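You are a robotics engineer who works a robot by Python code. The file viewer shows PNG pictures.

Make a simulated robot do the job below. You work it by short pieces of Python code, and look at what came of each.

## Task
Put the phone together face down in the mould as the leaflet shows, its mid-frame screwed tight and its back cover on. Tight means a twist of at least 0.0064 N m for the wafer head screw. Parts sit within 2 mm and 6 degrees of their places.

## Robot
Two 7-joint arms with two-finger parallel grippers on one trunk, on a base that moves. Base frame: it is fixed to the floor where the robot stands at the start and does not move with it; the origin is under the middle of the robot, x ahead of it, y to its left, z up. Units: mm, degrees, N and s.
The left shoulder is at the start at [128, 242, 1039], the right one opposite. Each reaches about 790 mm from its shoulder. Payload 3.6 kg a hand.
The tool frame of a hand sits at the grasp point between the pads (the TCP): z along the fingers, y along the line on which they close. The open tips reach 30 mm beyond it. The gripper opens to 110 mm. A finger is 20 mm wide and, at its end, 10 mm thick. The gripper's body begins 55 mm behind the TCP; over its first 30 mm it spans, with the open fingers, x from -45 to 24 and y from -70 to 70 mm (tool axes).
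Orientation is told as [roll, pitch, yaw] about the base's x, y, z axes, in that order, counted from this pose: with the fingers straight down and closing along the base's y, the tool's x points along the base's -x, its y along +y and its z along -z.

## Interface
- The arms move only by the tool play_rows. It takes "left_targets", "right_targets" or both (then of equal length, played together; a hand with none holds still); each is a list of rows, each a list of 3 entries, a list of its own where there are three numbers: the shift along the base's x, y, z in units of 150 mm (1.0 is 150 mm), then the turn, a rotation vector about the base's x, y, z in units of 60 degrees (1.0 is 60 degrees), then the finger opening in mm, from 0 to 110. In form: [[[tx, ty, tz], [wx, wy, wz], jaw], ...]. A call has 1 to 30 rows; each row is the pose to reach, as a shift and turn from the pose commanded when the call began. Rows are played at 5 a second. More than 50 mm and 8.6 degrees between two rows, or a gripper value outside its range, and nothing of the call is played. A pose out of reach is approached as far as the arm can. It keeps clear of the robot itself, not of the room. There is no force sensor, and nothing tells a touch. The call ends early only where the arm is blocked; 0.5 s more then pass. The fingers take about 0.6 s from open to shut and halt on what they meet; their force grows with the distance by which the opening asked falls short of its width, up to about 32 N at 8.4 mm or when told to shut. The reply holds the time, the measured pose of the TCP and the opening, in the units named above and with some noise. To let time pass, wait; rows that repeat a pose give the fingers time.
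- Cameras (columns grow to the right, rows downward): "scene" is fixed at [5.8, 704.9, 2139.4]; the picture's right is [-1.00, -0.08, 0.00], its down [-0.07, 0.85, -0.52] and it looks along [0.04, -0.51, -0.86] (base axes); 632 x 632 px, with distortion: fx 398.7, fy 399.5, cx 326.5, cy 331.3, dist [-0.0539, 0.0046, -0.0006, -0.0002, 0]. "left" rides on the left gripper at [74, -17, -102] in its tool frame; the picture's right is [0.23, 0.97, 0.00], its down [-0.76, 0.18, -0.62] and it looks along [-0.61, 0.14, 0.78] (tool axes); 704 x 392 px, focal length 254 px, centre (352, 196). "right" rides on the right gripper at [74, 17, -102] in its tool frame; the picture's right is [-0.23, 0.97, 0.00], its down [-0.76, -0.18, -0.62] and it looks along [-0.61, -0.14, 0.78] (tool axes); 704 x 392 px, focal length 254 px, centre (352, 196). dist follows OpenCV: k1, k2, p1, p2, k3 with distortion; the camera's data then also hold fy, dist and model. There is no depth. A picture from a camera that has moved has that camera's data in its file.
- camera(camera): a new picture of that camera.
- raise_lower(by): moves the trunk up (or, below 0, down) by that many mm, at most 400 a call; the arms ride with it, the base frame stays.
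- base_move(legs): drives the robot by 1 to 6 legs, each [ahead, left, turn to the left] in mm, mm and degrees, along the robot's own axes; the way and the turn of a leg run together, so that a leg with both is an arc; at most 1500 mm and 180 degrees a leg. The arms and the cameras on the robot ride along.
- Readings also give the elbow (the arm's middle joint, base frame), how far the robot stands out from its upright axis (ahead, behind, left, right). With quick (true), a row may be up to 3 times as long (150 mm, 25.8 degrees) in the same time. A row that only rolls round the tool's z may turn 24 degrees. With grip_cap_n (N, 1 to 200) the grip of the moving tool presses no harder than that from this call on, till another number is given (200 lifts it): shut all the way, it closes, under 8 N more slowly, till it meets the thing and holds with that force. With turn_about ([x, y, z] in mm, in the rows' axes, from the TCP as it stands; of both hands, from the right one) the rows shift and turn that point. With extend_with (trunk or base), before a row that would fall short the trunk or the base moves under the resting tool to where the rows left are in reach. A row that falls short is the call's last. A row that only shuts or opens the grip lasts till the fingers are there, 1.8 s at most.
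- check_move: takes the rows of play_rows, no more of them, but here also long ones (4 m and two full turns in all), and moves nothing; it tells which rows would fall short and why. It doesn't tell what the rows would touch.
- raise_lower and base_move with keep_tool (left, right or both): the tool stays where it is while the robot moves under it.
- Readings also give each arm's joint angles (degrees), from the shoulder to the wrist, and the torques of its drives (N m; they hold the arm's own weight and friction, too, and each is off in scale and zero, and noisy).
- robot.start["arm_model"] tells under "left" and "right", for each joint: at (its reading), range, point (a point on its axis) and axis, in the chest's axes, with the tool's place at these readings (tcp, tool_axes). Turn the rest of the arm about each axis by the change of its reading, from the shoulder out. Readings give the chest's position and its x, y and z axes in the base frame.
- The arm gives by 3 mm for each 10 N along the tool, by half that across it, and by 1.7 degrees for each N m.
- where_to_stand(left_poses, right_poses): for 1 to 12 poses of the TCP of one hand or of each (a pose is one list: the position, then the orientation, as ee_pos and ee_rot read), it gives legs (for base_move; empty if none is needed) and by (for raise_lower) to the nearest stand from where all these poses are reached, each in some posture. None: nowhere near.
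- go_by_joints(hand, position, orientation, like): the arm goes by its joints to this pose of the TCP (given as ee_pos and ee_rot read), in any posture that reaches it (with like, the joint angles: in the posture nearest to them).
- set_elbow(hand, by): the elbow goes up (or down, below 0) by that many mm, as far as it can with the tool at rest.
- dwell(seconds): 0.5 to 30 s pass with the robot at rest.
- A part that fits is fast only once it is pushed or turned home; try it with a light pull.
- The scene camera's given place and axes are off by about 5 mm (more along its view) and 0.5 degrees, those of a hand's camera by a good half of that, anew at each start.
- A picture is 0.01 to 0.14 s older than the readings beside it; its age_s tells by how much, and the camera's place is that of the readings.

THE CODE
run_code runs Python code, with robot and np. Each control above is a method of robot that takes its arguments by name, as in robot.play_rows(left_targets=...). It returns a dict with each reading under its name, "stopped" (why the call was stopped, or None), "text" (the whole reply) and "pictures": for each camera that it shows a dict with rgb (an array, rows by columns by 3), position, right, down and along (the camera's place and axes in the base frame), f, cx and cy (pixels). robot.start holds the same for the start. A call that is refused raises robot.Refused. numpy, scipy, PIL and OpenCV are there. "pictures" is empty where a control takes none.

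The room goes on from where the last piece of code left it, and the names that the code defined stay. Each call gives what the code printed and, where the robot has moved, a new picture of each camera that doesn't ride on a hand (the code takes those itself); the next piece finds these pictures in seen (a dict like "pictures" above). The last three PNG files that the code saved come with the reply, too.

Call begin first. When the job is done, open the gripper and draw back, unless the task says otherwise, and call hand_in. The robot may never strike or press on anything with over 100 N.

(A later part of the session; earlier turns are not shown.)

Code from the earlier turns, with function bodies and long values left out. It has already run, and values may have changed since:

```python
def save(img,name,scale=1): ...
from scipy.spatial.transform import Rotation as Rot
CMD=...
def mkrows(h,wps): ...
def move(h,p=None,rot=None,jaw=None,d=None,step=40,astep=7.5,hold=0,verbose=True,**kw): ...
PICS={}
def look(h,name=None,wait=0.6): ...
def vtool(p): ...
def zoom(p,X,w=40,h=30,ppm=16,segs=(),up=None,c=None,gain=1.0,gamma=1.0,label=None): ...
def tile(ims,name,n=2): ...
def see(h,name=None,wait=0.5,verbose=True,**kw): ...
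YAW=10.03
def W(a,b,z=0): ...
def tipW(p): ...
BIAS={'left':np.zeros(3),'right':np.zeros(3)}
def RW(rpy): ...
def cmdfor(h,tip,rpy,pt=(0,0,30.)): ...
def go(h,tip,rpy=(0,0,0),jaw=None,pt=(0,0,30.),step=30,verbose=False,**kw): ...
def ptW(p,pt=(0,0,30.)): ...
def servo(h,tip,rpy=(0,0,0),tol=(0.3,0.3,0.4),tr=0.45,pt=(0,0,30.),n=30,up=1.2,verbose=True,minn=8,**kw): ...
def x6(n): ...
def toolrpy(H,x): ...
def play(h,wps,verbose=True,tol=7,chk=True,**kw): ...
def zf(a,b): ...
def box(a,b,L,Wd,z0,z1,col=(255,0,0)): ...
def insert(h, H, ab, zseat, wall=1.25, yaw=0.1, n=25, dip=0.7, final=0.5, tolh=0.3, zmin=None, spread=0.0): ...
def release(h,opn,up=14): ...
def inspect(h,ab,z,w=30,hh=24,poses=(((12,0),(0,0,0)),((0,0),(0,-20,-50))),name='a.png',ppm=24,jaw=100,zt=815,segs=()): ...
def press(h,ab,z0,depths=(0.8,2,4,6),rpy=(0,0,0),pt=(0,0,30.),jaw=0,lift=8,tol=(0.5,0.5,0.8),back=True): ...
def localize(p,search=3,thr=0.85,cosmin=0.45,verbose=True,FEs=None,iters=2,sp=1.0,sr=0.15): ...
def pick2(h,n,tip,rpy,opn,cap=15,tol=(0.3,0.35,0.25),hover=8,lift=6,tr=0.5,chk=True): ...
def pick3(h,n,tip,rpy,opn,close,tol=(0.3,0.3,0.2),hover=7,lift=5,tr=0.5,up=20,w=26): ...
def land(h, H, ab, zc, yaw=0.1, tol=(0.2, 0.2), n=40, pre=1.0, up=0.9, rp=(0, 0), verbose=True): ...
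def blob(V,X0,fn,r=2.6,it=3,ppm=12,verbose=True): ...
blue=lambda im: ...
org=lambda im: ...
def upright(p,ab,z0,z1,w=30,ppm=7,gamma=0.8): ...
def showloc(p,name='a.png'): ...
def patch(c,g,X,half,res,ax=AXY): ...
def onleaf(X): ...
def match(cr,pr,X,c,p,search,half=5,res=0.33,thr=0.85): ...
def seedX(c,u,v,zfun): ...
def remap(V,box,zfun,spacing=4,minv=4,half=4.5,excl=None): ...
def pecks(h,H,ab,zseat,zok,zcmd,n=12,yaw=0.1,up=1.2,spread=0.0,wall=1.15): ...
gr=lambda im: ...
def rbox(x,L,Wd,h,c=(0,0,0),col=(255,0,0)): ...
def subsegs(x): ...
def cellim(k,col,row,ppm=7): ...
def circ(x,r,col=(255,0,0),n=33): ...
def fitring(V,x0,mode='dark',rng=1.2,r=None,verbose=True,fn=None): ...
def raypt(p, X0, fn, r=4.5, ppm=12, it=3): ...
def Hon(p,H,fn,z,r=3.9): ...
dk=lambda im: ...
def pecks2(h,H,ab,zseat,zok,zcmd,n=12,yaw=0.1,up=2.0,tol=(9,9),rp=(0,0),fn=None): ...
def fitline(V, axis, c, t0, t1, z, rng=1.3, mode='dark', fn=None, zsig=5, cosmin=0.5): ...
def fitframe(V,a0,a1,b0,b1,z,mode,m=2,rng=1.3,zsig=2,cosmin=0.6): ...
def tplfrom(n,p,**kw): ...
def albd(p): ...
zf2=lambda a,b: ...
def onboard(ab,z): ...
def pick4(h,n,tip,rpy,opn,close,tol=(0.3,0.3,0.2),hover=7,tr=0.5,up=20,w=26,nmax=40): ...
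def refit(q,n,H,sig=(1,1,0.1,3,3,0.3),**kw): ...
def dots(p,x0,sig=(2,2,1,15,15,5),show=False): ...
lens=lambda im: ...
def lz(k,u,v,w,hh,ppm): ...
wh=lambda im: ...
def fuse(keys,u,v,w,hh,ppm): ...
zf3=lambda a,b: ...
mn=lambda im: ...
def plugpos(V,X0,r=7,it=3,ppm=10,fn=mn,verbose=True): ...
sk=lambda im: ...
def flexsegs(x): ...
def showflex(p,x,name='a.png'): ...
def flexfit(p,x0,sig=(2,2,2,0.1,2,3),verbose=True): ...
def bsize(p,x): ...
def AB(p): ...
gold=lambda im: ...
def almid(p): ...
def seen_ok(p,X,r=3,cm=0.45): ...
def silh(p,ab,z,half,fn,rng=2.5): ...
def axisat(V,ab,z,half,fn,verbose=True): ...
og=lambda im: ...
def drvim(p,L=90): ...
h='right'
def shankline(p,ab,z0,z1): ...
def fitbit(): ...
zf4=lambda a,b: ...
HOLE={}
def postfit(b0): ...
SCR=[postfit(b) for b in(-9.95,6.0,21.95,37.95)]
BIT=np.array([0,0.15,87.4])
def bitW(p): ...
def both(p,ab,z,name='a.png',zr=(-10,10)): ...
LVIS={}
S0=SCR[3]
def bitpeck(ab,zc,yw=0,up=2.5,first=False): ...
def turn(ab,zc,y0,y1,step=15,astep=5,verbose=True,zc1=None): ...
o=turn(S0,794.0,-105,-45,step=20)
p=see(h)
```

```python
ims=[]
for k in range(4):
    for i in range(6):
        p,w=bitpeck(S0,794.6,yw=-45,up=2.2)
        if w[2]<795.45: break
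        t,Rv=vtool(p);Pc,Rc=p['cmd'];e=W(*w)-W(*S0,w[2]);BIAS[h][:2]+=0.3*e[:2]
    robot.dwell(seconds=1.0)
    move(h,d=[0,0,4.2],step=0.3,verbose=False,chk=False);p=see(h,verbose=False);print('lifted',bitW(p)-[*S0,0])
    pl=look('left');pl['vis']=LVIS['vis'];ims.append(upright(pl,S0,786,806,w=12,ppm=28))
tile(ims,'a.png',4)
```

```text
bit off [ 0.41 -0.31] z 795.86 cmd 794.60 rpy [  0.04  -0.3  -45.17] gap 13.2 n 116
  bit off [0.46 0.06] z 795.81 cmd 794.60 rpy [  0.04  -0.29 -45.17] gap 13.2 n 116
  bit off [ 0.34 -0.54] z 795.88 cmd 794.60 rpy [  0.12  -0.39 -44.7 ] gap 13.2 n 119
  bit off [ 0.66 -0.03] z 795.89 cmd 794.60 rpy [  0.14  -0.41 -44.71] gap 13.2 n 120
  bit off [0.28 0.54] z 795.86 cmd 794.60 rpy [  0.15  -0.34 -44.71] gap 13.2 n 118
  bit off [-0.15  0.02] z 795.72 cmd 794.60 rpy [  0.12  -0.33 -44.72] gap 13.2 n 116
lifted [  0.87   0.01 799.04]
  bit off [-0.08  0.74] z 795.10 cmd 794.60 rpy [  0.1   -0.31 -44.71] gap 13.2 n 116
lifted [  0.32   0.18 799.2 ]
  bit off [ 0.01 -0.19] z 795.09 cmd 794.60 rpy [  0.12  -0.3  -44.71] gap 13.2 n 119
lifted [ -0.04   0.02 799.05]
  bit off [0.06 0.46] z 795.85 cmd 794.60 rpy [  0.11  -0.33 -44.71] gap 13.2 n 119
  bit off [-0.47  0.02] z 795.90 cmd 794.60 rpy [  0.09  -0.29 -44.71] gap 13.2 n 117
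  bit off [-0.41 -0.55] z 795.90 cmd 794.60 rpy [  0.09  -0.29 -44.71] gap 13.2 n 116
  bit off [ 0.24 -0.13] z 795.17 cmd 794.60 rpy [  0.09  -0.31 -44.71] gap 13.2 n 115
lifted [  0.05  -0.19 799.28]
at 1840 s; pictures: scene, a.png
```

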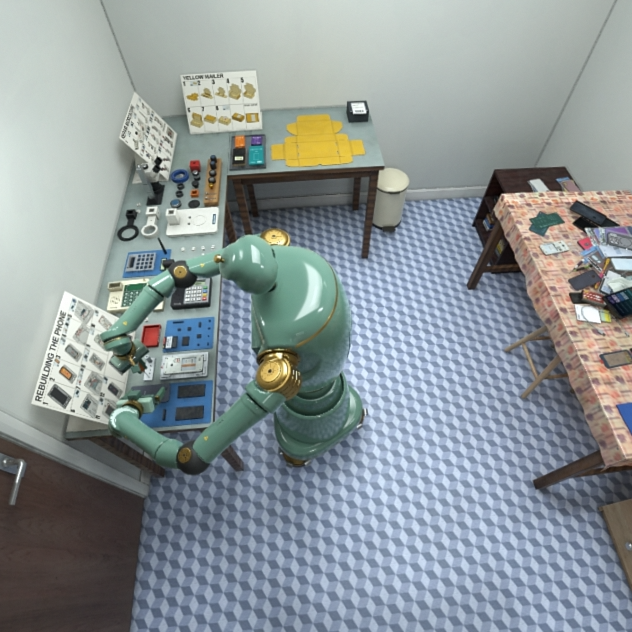

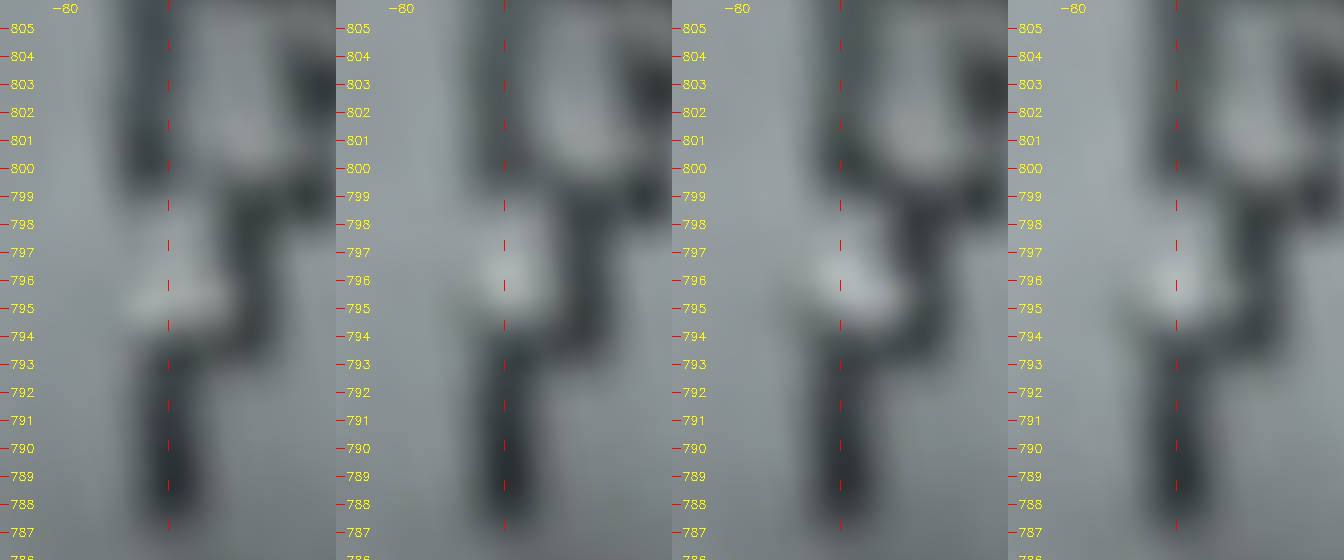

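```python
go('right',(*S0,850),(0,0,-45),pt=BIT,step=10)
go('right',(40,-170,880),(0,0,0),pt=BIT)
go('right',(-10,-230,900),(0,0,0),pt=BIT)
h='left'
go(h,(120,70,835),(0,-10,-90),jaw=60,grip_cap_n=200)
SPT=np.array([5,0,30.]);SR=(0,-10,-90)
for s in SCR: print(robot.check_move(left_targets=mkrows(h,[(*cmdfor(h,(*s,794),SR,SPT),8)]))['text'])
go(h,(*S0,815),SR,jaw=7.5,pt=SPT)
p=servo(h,np.array([*S0,799]),SR,pt=SPT,tol=(0.5,0.5,0.6),tr=0.6)
p=servo(h,np.array([*S0,793.9]),SR,pt=SPT,tol=(0.25,0.35,0.2),tr=0.6,n=40);PICS['g_s0']=p
save(zoom(p,W(*S0,795),20,20,36,gamma=0.7,segs=[circ([*S0,795.8],2)]),'a.png')
```

```text
every row is in reach
every row is in reach
every row is in reach
every row is in reach
servo left tries 3 ok True at [128.92  38.16 798.9 ] err [ 0.16  0.15 -0.1 ] rot [-0.23  0.27  0.17] gap 7.7 n 40 sd [0.05 0.03 0.04]
servo left tries 12 ok True at [128.64  37.87 793.86] err [-0.12 -0.14 -0.04] rot [-0.29  0.25  0.14] gap 7.7 n 34 sd [0.05 0.03 0.04]
at 1866 s; pictures: scene, a.png
```

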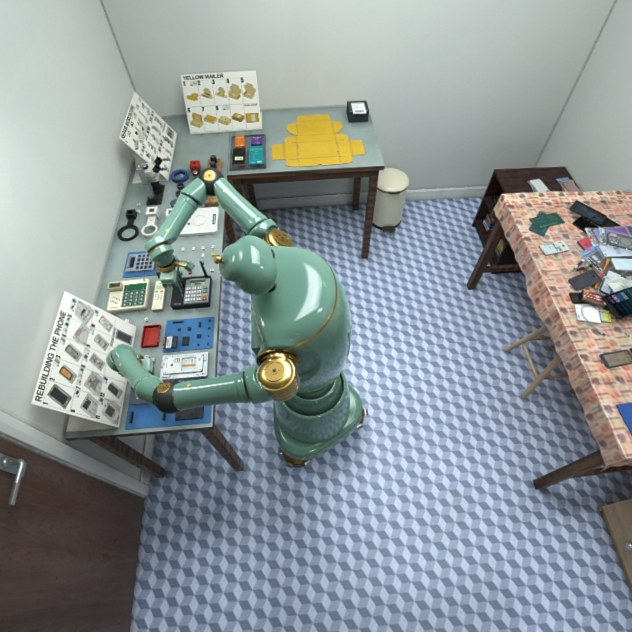

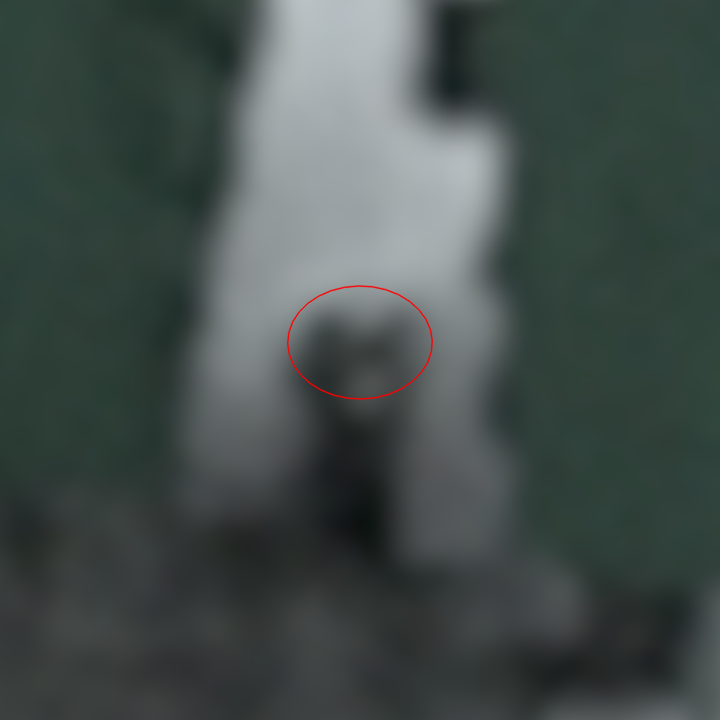

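```python
p=servo(h,np.array([*S0,793.4]),SR,pt=SPT,tol=(0.25,0.35,0.2),tr=0.6,n=40);PICS['g_s0']=p
move(h,jaw=2.4,hold=2,verbose=False);q=see(h,'g_s1');print(ptW(q,SPT)-[*S0,0])
Xh=lambda p_:vtool(p_)[0]+vtool(p_)[1]@(SPT+[0,0,-2])
def sz(p_,w=16,**kw): return zoom(p_,Xh(p_),w,w,520/w,gamma=0.55,**kw)
tile([sz(p),sz(q)],'a.png')
```

```text
servo left tries 11 ok True at [128.98  37.91 793.36] err [ 0.22 -0.1  -0.04] rot [-0.26  0.27  0.15] gap 7.7 n 34 sd [0.05 0.03 0.04]
see tip [128.71  33.02 793.92] rpy [ -0.31 -10.22 -89.78] | read [128.84  33.56 793.26] gap 2.5 | n 35 e 0.36 [0.05 0.03 0.05]
[ -0.08  -0.06 793.03]
at 1880 s; pictures: scene, a.png
```

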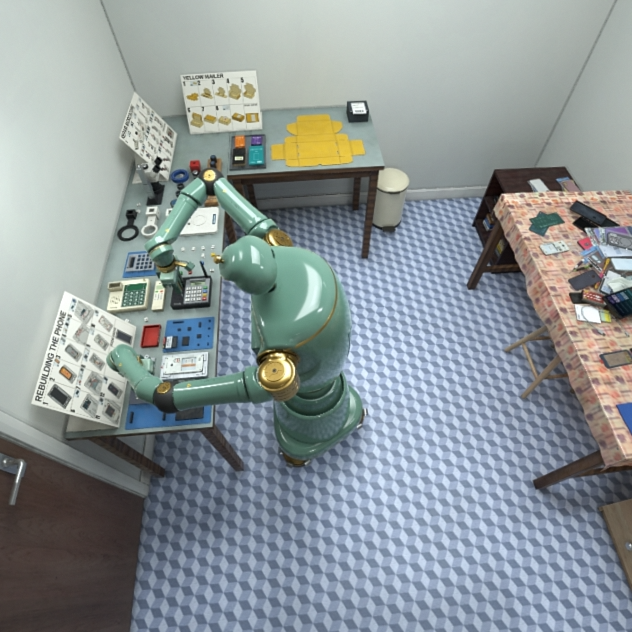

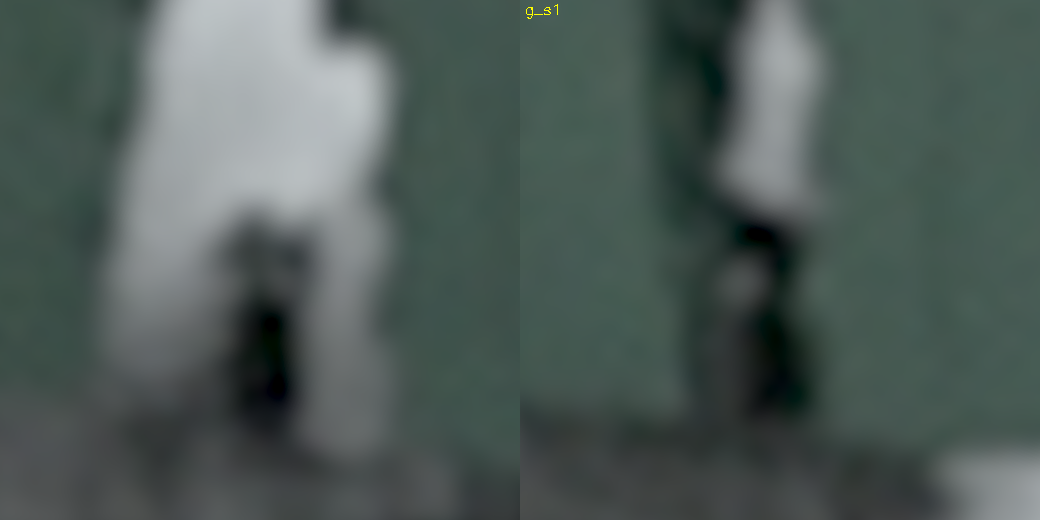

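```python
move(h,d=[0,0,7],step=0.7,verbose=False);q2=see(h,'g_s2');print(ptW(q2,SPT)-[*S0,0])
go(h,(S0[0],S0[1]-0,810),SR,pt=SPT,step=3)
go(h,(52,14,812),SR,pt=SPT,step=12);q3=see(h)
tile([sz(q2),sz(q3),zoom(q3,W(*S0,794),16,16,32.5,gamma=0.7)],'a.png',3)
```

```text
see tip [128.85  33.47 801.35] rpy [ -0.35 -10.16 -89.75] | read [128.84  33.86 801.46] gap 2.5 | n 43 e 0.34 [0.05 0.03 0.04]
[  0.07   0.39 800.47]
see tip [ 51.54  10.08 812.59] rpy [ -0.36 -10.07 -89.76] | read [ 50.81  10.33 813.27] gap 2.5 | n 46 e 0.36 [0.06 0.05 0.05]
at 1886 s; pictures: scene, a.png
```

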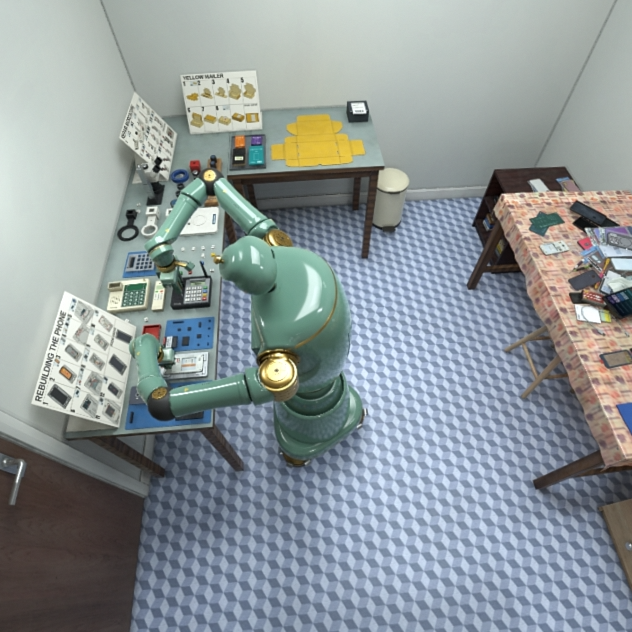

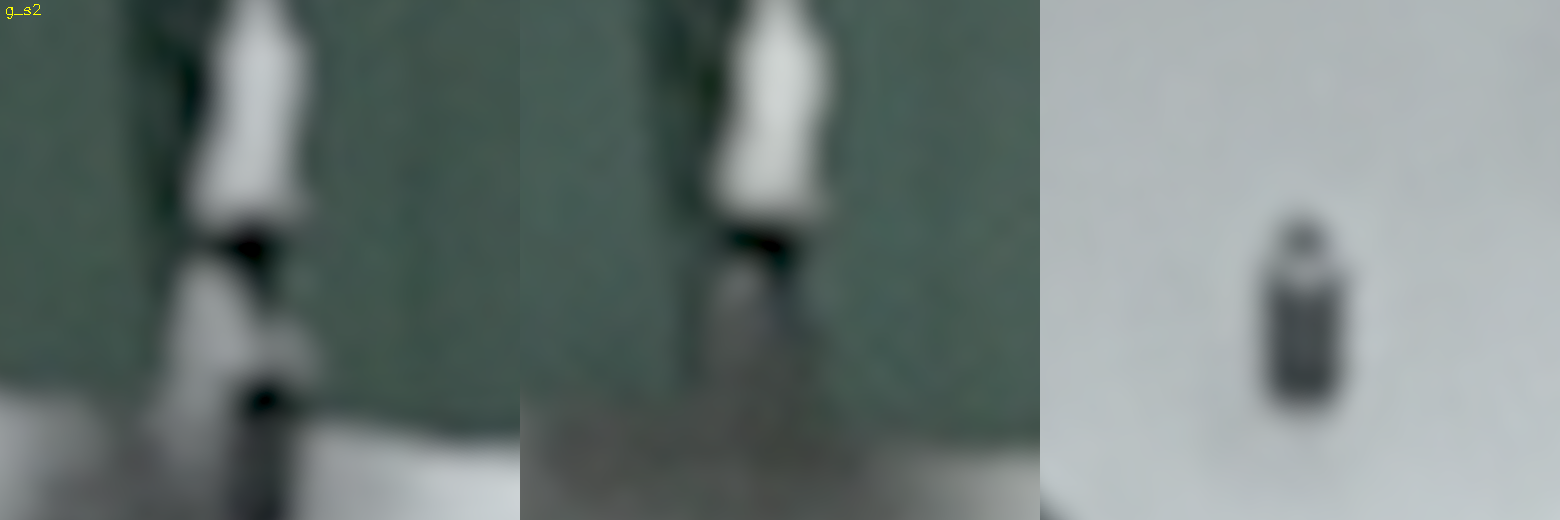

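```python
HS=(SPT.copy(),RW(SR).T@Rot.from_euler('z',YAW,degrees=True).as_matrix())
print(toolrpy(HS,[0,0,0,0,0,0]))
ab=HOLE['TL']+[0,0.12]
go(h,(*ab,810),SR,pt=SPT,step=8)
p=servo(h,np.array([*ab,807.6]),SR,pt=SPT,tol=(0.4,0.4,0.6),tr=0.6)
im0=zoom(p,Xh(p),16,16,32.5,gamma=0.55,segs=[circ([*HOLE['TL'],803.4],2.1)])
p,x=land(h,HS,ab,804.2,yaw=0,tol=(0.15,0.18),pre=0.9,up=1.2)
tile([im0,zoom(p,Xh(p),16,16,32.5,gamma=0.55,segs=[circ([*HOLE['TL'],803.4],2.1)])],'a.png')
```

```text
[  0. -10. -90.]
servo left tries 3 ok True at [ 64.26  28.89 807.74] err [-0.32 -0.01  0.14] rot [-0.08 -0.07  0.19] gap 2.5 n 49 sd [0.07 0.05 0.05]
landed after 1 off [ 0.06 -0.09] dz -0.56 rpy [-0.07  0.    0.17] sd of tries [0. 0. 0.]
at 1893 s; pictures: scene, a.png
```

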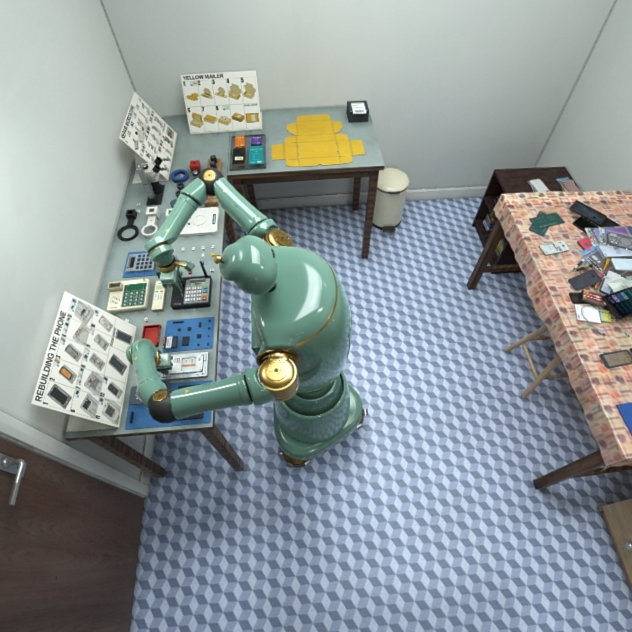

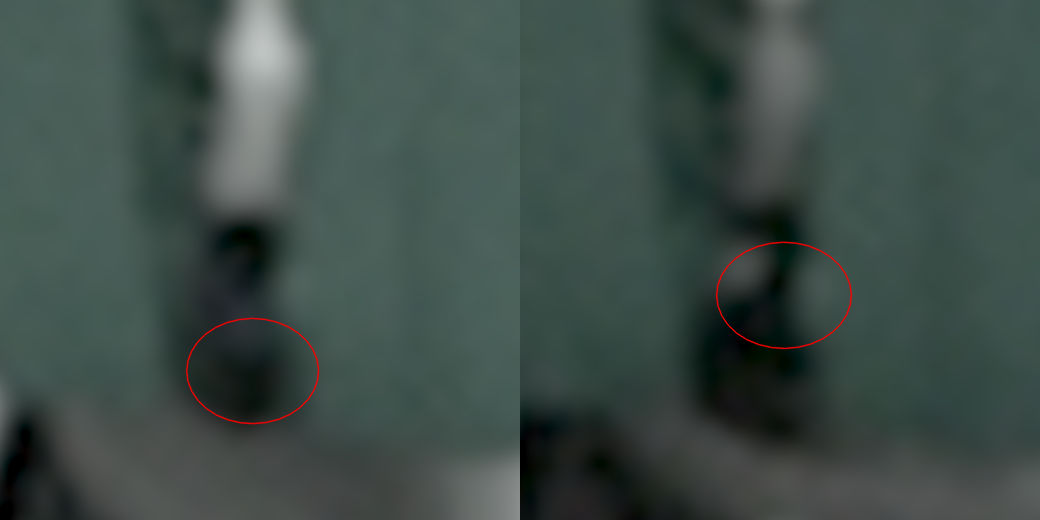

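```python
move(h,jaw=5.8,hold=2,verbose=False);q=see(h,verbose=False)
move(h,d=[0,0,12],step=2,verbose=False)
def scrinspect(h,ab,poses,name='a.png',z=804):
    V=[]
    for d,r_ in poses:
        go(h,(ab[0]+d[0],ab[1]+d[1],d[2]),r_,jaw=70);V.append(see(h,verbose=False))
    tile([zoom(p,W(*ab,z),14,14,36,gamma=0.9) for p in V]+[np.pad(upright(p,ab,798,812,w=14,ppm=36),((0,0),(0,0),(0,0))) for p in V],name,len(V));return V
Vi=scrinspect(h,HOLE['TL'],[((0,-25,816),(0,0,-90)),((0,0,818),(0,-35,-90)),((0,0,818),(0,-35,-20))])
```

```text
at 1902 s; pictures: scene, a.png
```

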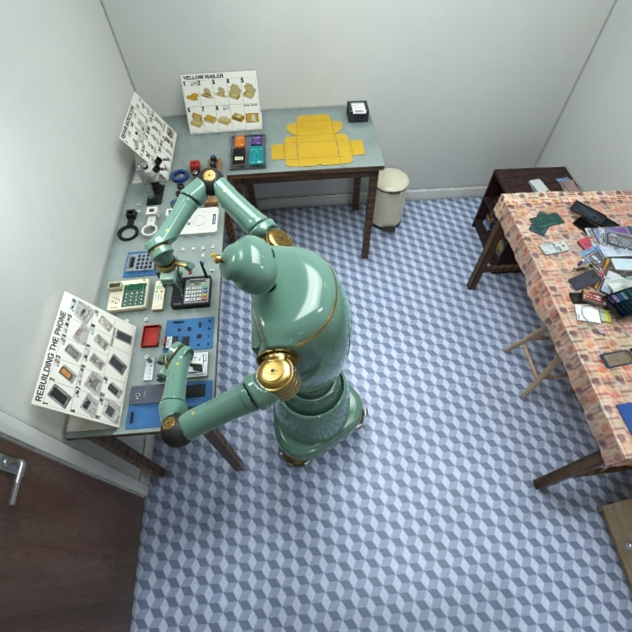

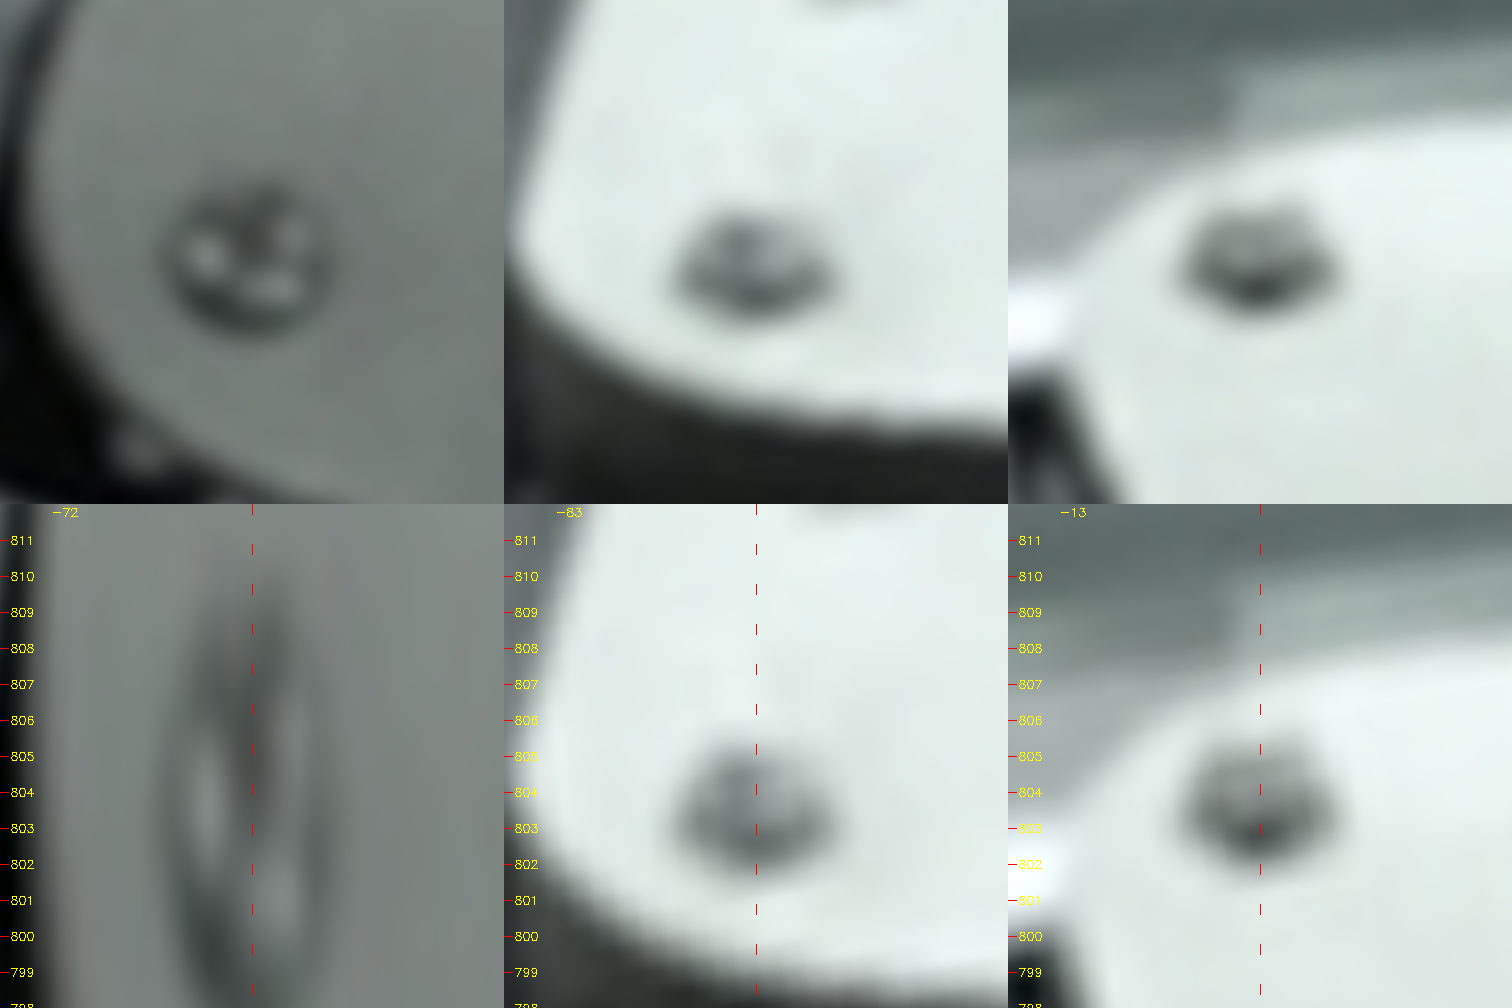

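```python
def scrpick(S,yw=-90):
    r=(0,-10,yw)
    go(h,(*S,835 if S[1]<0 else 815),r,jaw=7.5,pt=SPT)
    p=servo(h,np.array([*S,799]),r,pt=SPT,tol=(0.5,0.5,0.6),tr=0.6,verbose=False)
    p=servo(h,np.array([*S,793.35]),r,pt=SPT,tol=(0.28,0.4,0.25),tr=0.6,n=50)
    move(h,jaw=2.4,hold=2,verbose=False);q=see(h,verbose=False);w1=ptW(q,SPT)-[*S,0]
    move(h,d=[0,0,7],step=0.7,verbose=False);q2=see(h,verbose=False);w2=ptW(q2,SPT)-[*S,0]
    print('closed',w1,'lifted',w2,'gap',q['gap'])
    go(h,(*S,812),r,pt=SPT,step=3)
    if S[1]<0: go(h,(S[0]-8,S[1]+14,814),r,pt=SPT,step=6)
    go(h,(55,S[1],814),SR,pt=SPT,step=12);q3=see(h,verbose=False)
    tile([sz(p),sz(q),sz(q2),sz(q3),zoom(q3,W(*S,794),16,16,32.5,gamma=0.7)],'a.png',3)
    return w1,w2
def scrplace(k,db=0):
    ab=HOLE[k]+[0,db]
    go(h,(*ab,812),SR,pt=SPT,step=12)
    p=servo(h,np.array([*ab,807.6]),SR,pt=SPT,tol=(0.4,0.4,0.6),tr=0.6,verbose=False)
    im0=zoom(p,Xh(p),16,16,32.5,gamma=0.55,segs=[circ([*HOLE[k],803.4],2.1)])
    p,x=land(h,HS,ab,804.1,yaw=0,tol=(0.2,0.22),pre=0.8,up=1.4)
    tile([im0,zoom(p,Xh(p),16,16,32.5,gamma=0.55,segs=[circ([*HOLE[k],803.4],2.1)])],'b.png')
    move(h,jaw=5.8,hold=2,verbose=False)
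    move(h,d=[0,0,12],step=2,verbose=False)
go(h,(80,30,825),SR,jaw=30)
w1,w2=scrpick(SCR[2])
```

```text
servo left tries 9 ok True at [128.84  21.9  793.48] err [ 0.09 -0.13  0.13] rot [ 0.01 -0.11 -0.02] gap 7.0 n 35 sd [0.08 0.04 0.06]
closed [ -0.    -0.11 793.59] lifted [ -0.02   0.38 799.97] gap 2.7
at 1925 s; pictures: scene, a.png
```

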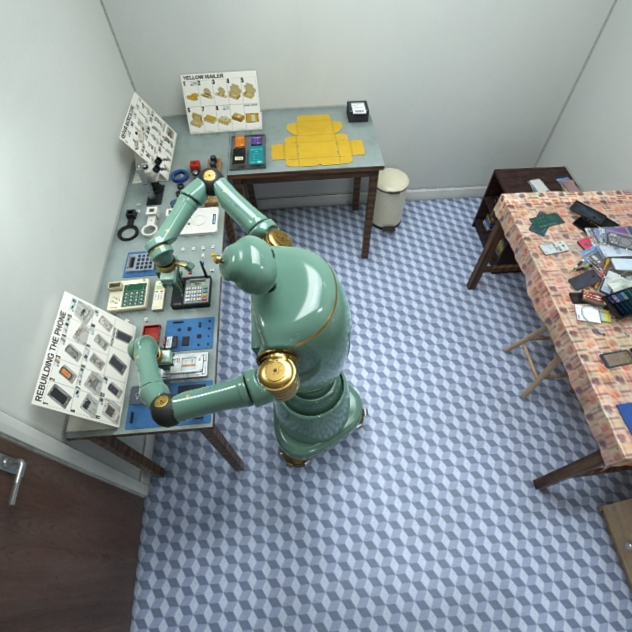

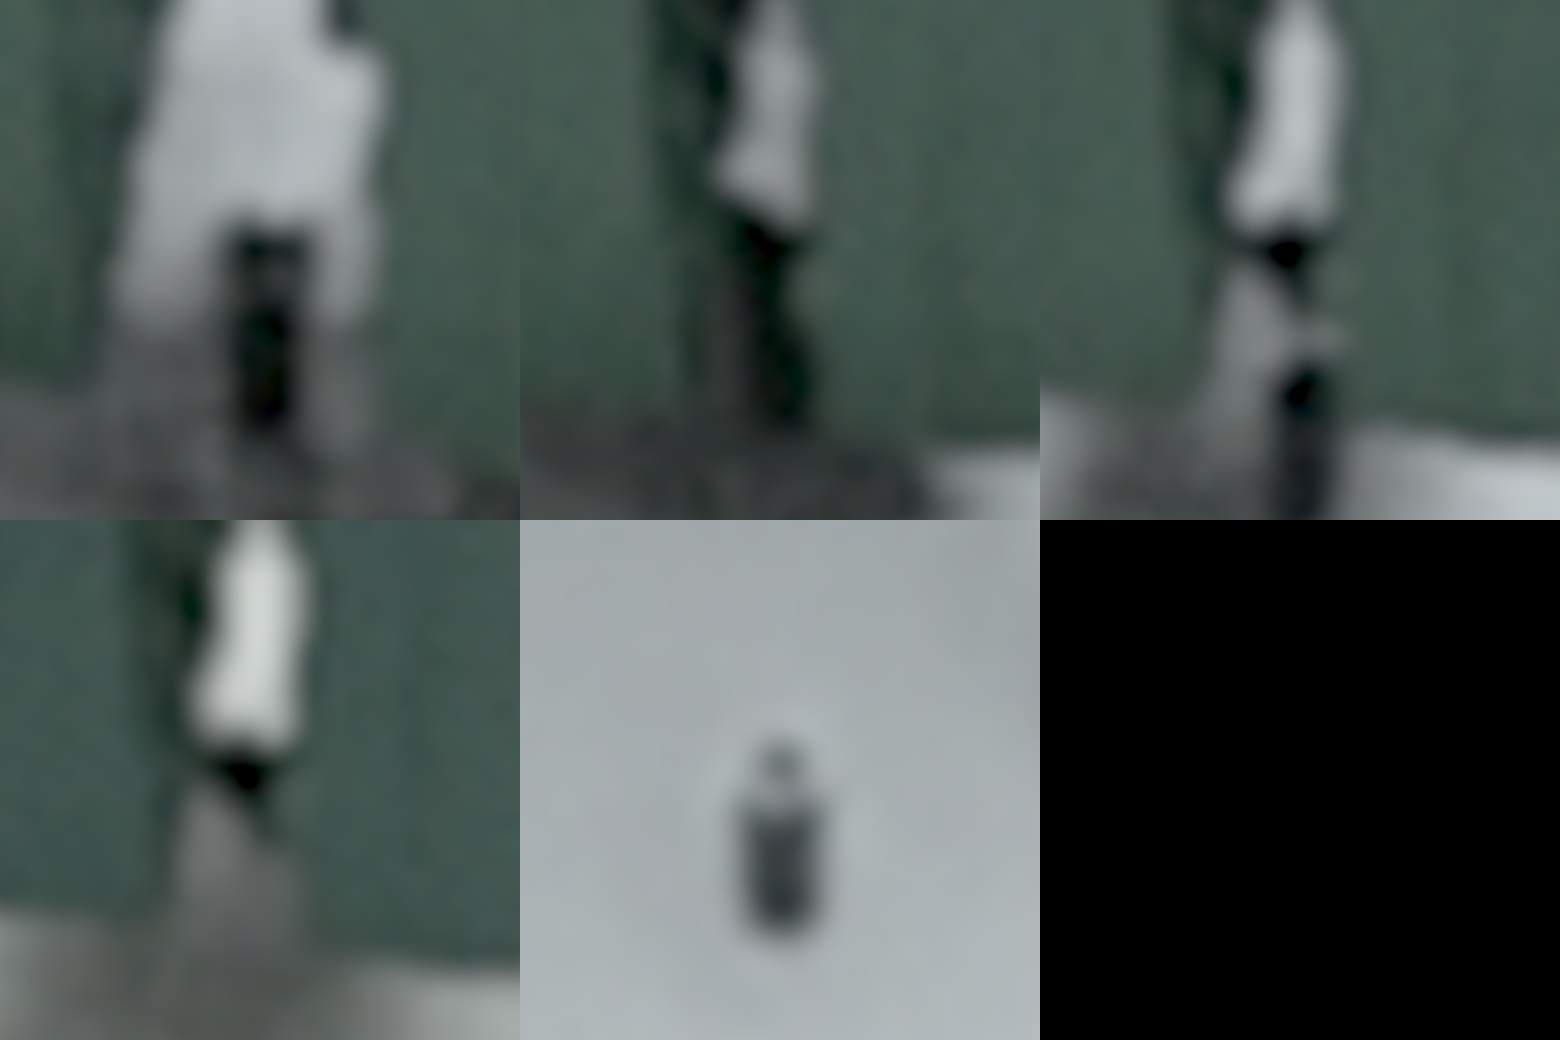

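```python
scrplace('TR',0.08)
Vi=scrinspect(h,HOLE['TR'],[((0,-20,816),(0,0,-90)),((0,0,818),(0,-30,-90)),((0,0,818),(0,-35,-20))])
```

```text
landed after 6 off [0.09 0.03] dz -0.17 rpy [ 0.05  0.2  -0.05] sd of tries [0.38 0.31 0.12]
at 1950 s; pictures: scene, b.png, a.png
```

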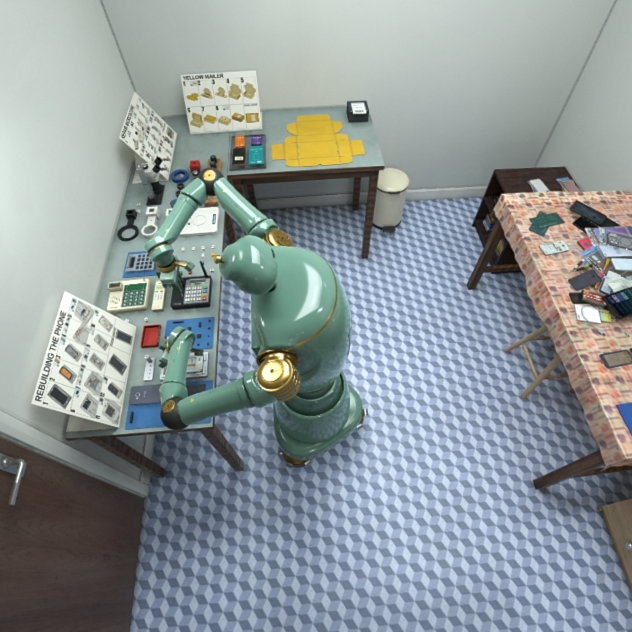

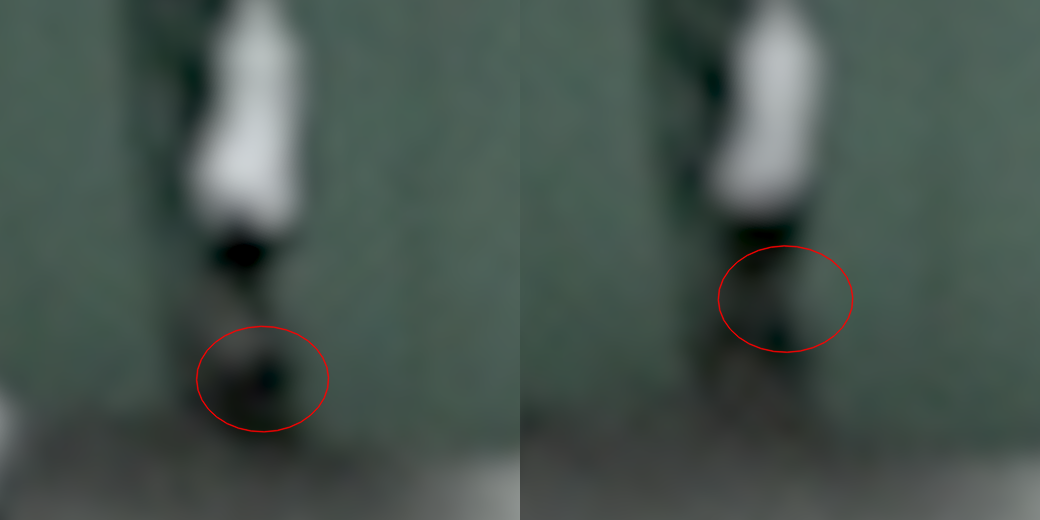

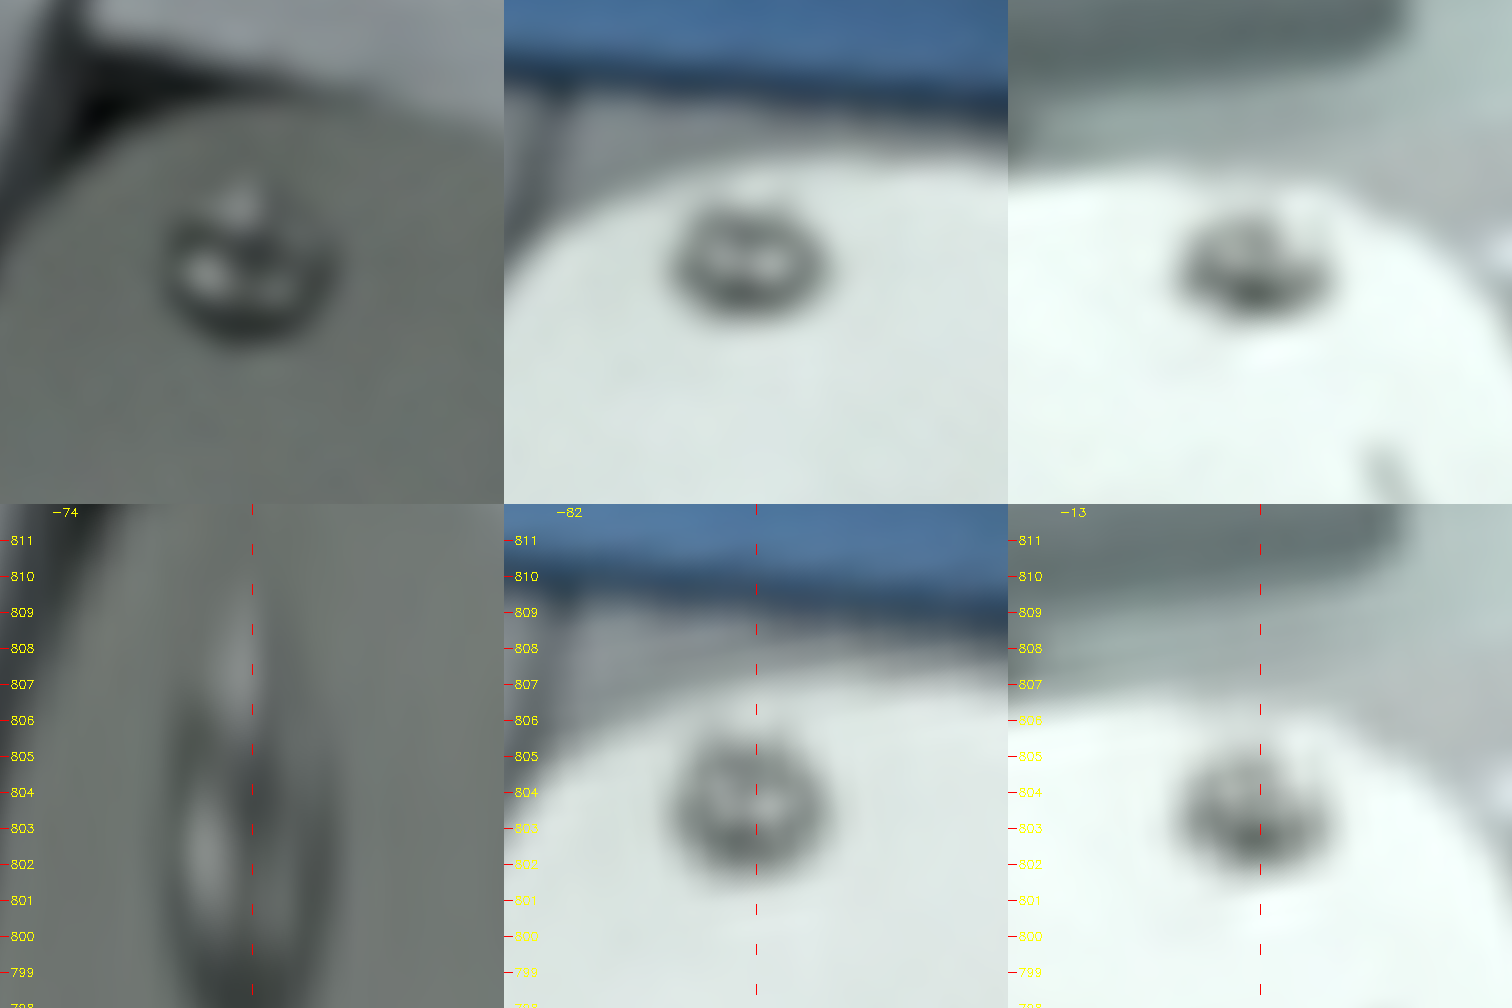

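```python
go(h,(80,15,828),SR,jaw=30)
w1,w2=scrpick(SCR[1])
```

```text
servo left tries 37 ok True at [128.46   5.81 793.42] err [-0.25 -0.27  0.07] rot [ 0.14  0.17 -0.07] gap 7.5 n 37 sd [0.06 0.03 0.04]
closed [ -0.27  -0.32 793.33] lifted [ -0.42  -0.22 800.62] gap 2.9
at 2007 s; pictures: scene, a.png
```

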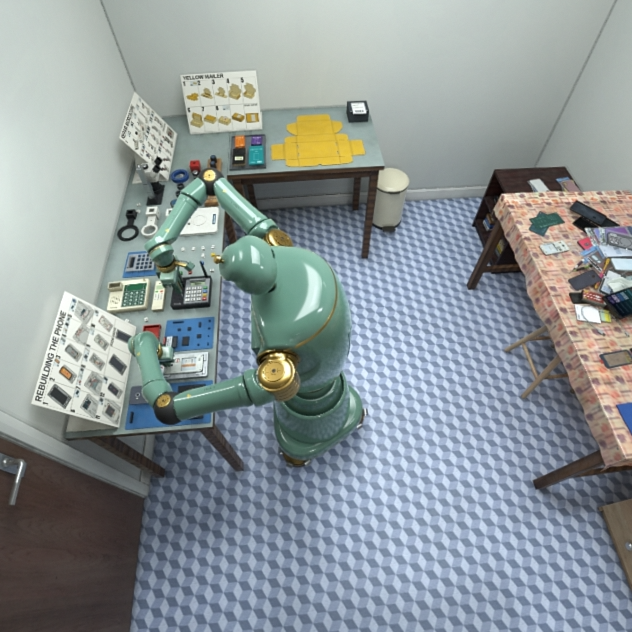

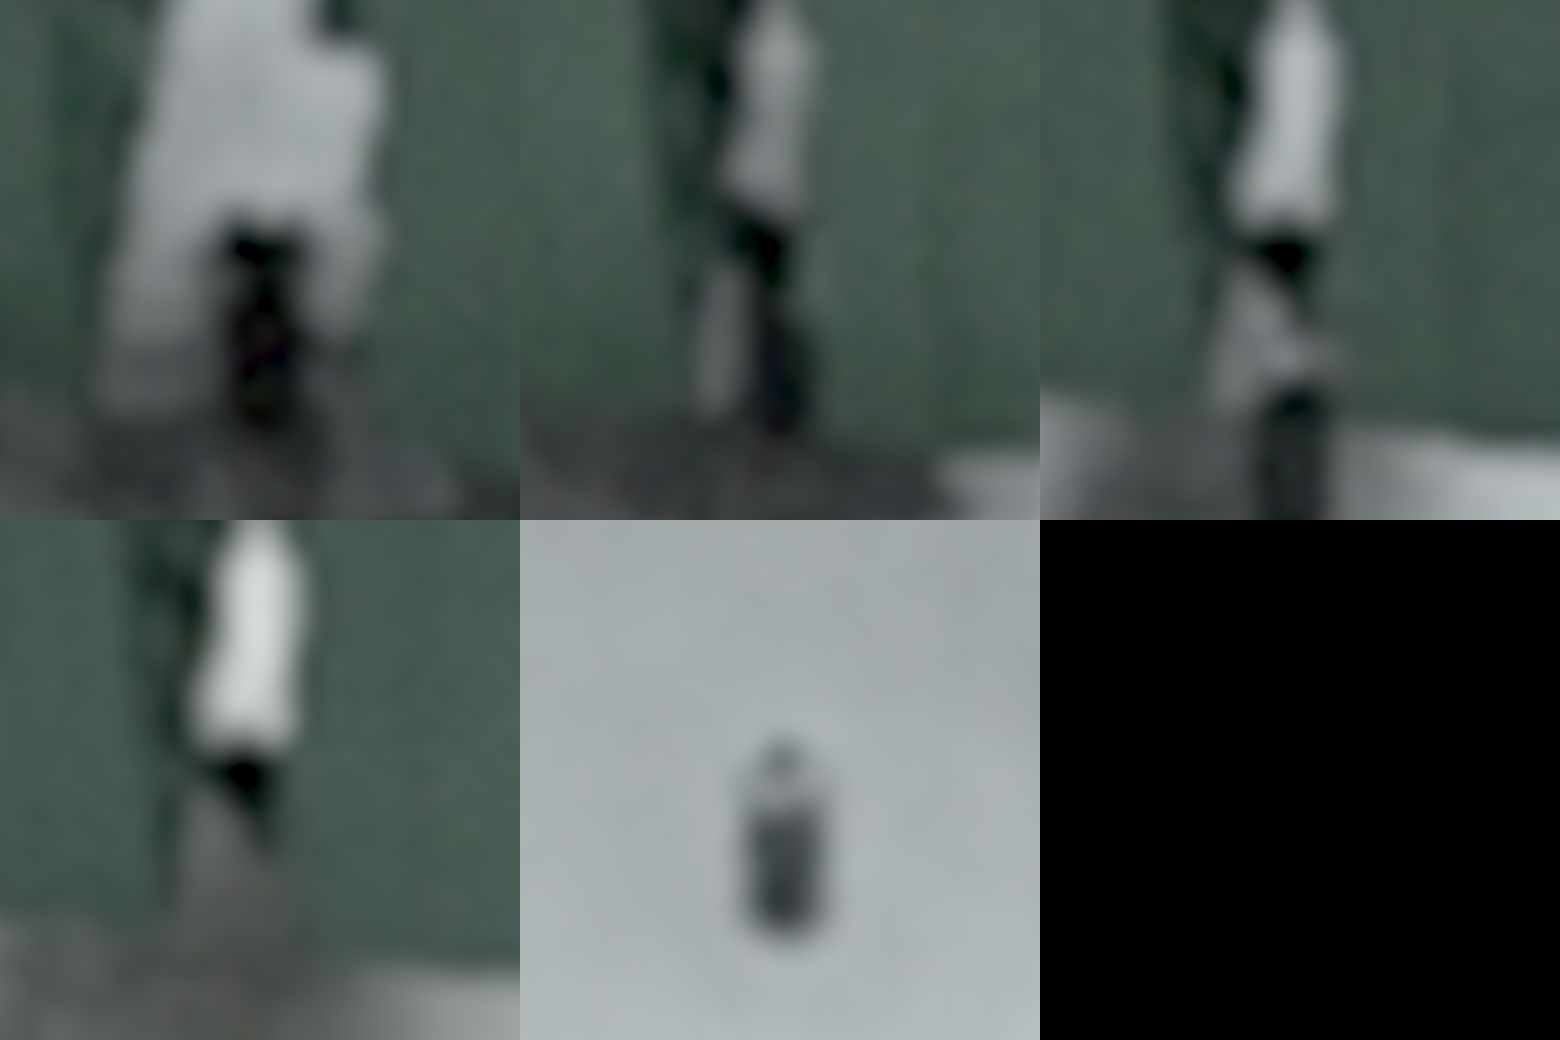

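```python
scrplace('BR',-0.2)
Vi=scrinspect(h,HOLE['BR'],[((0,-20,816),(0,0,-90)),((0,0,818),(0,-30,-90)),((0,0,818),(0,-30,-30))])
```

```text
landed after 2 off [0.06 0.05] dz -0.32 rpy [ 0.19  0.18 -0.06] sd of tries [0.02 0.21 0.02]
at 2029 s; pictures: scene, b.png, a.png
```

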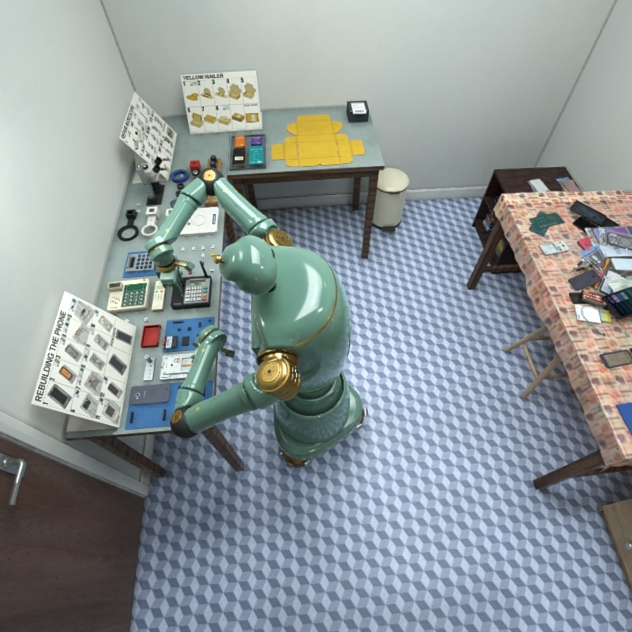

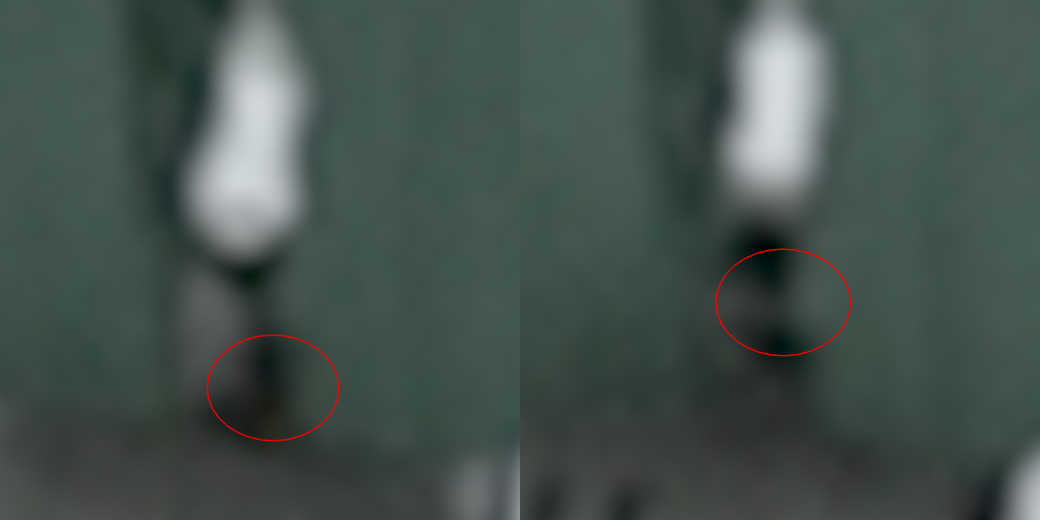

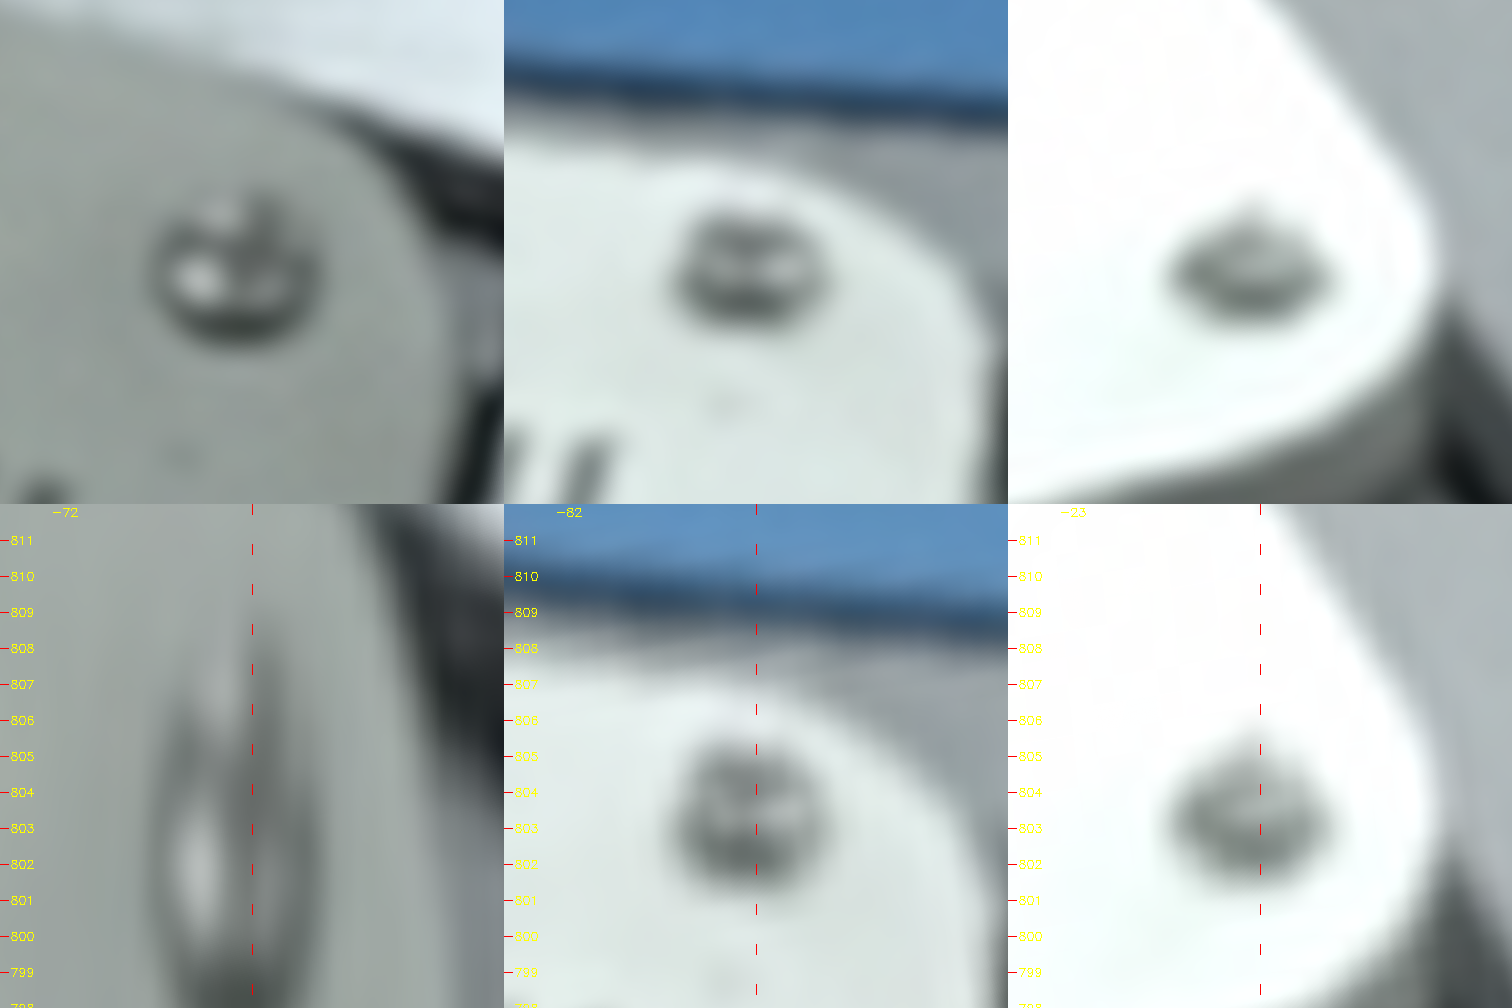

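```python
SPT=np.array([4,0,30.]);HS=(SPT.copy(),HS[1])
go(h,(60,0,838),SR,jaw=30)
w1,w2=scrpick(SCR[0],-75)
```

```text
servo left tries 1 ok True at [128.57 -10.07 793.16] err [-0.05 -0.19 -0.19] rot [ 0.06  0.13 -0.17] gap 6.4 n 36 sd [0.06 0.04 0.04]
closed [  0.04  -0.35 793.27] lifted [ -0.06  -0.15 799.92] gap 3.9
at 2045 s; pictures: scene, a.png
```

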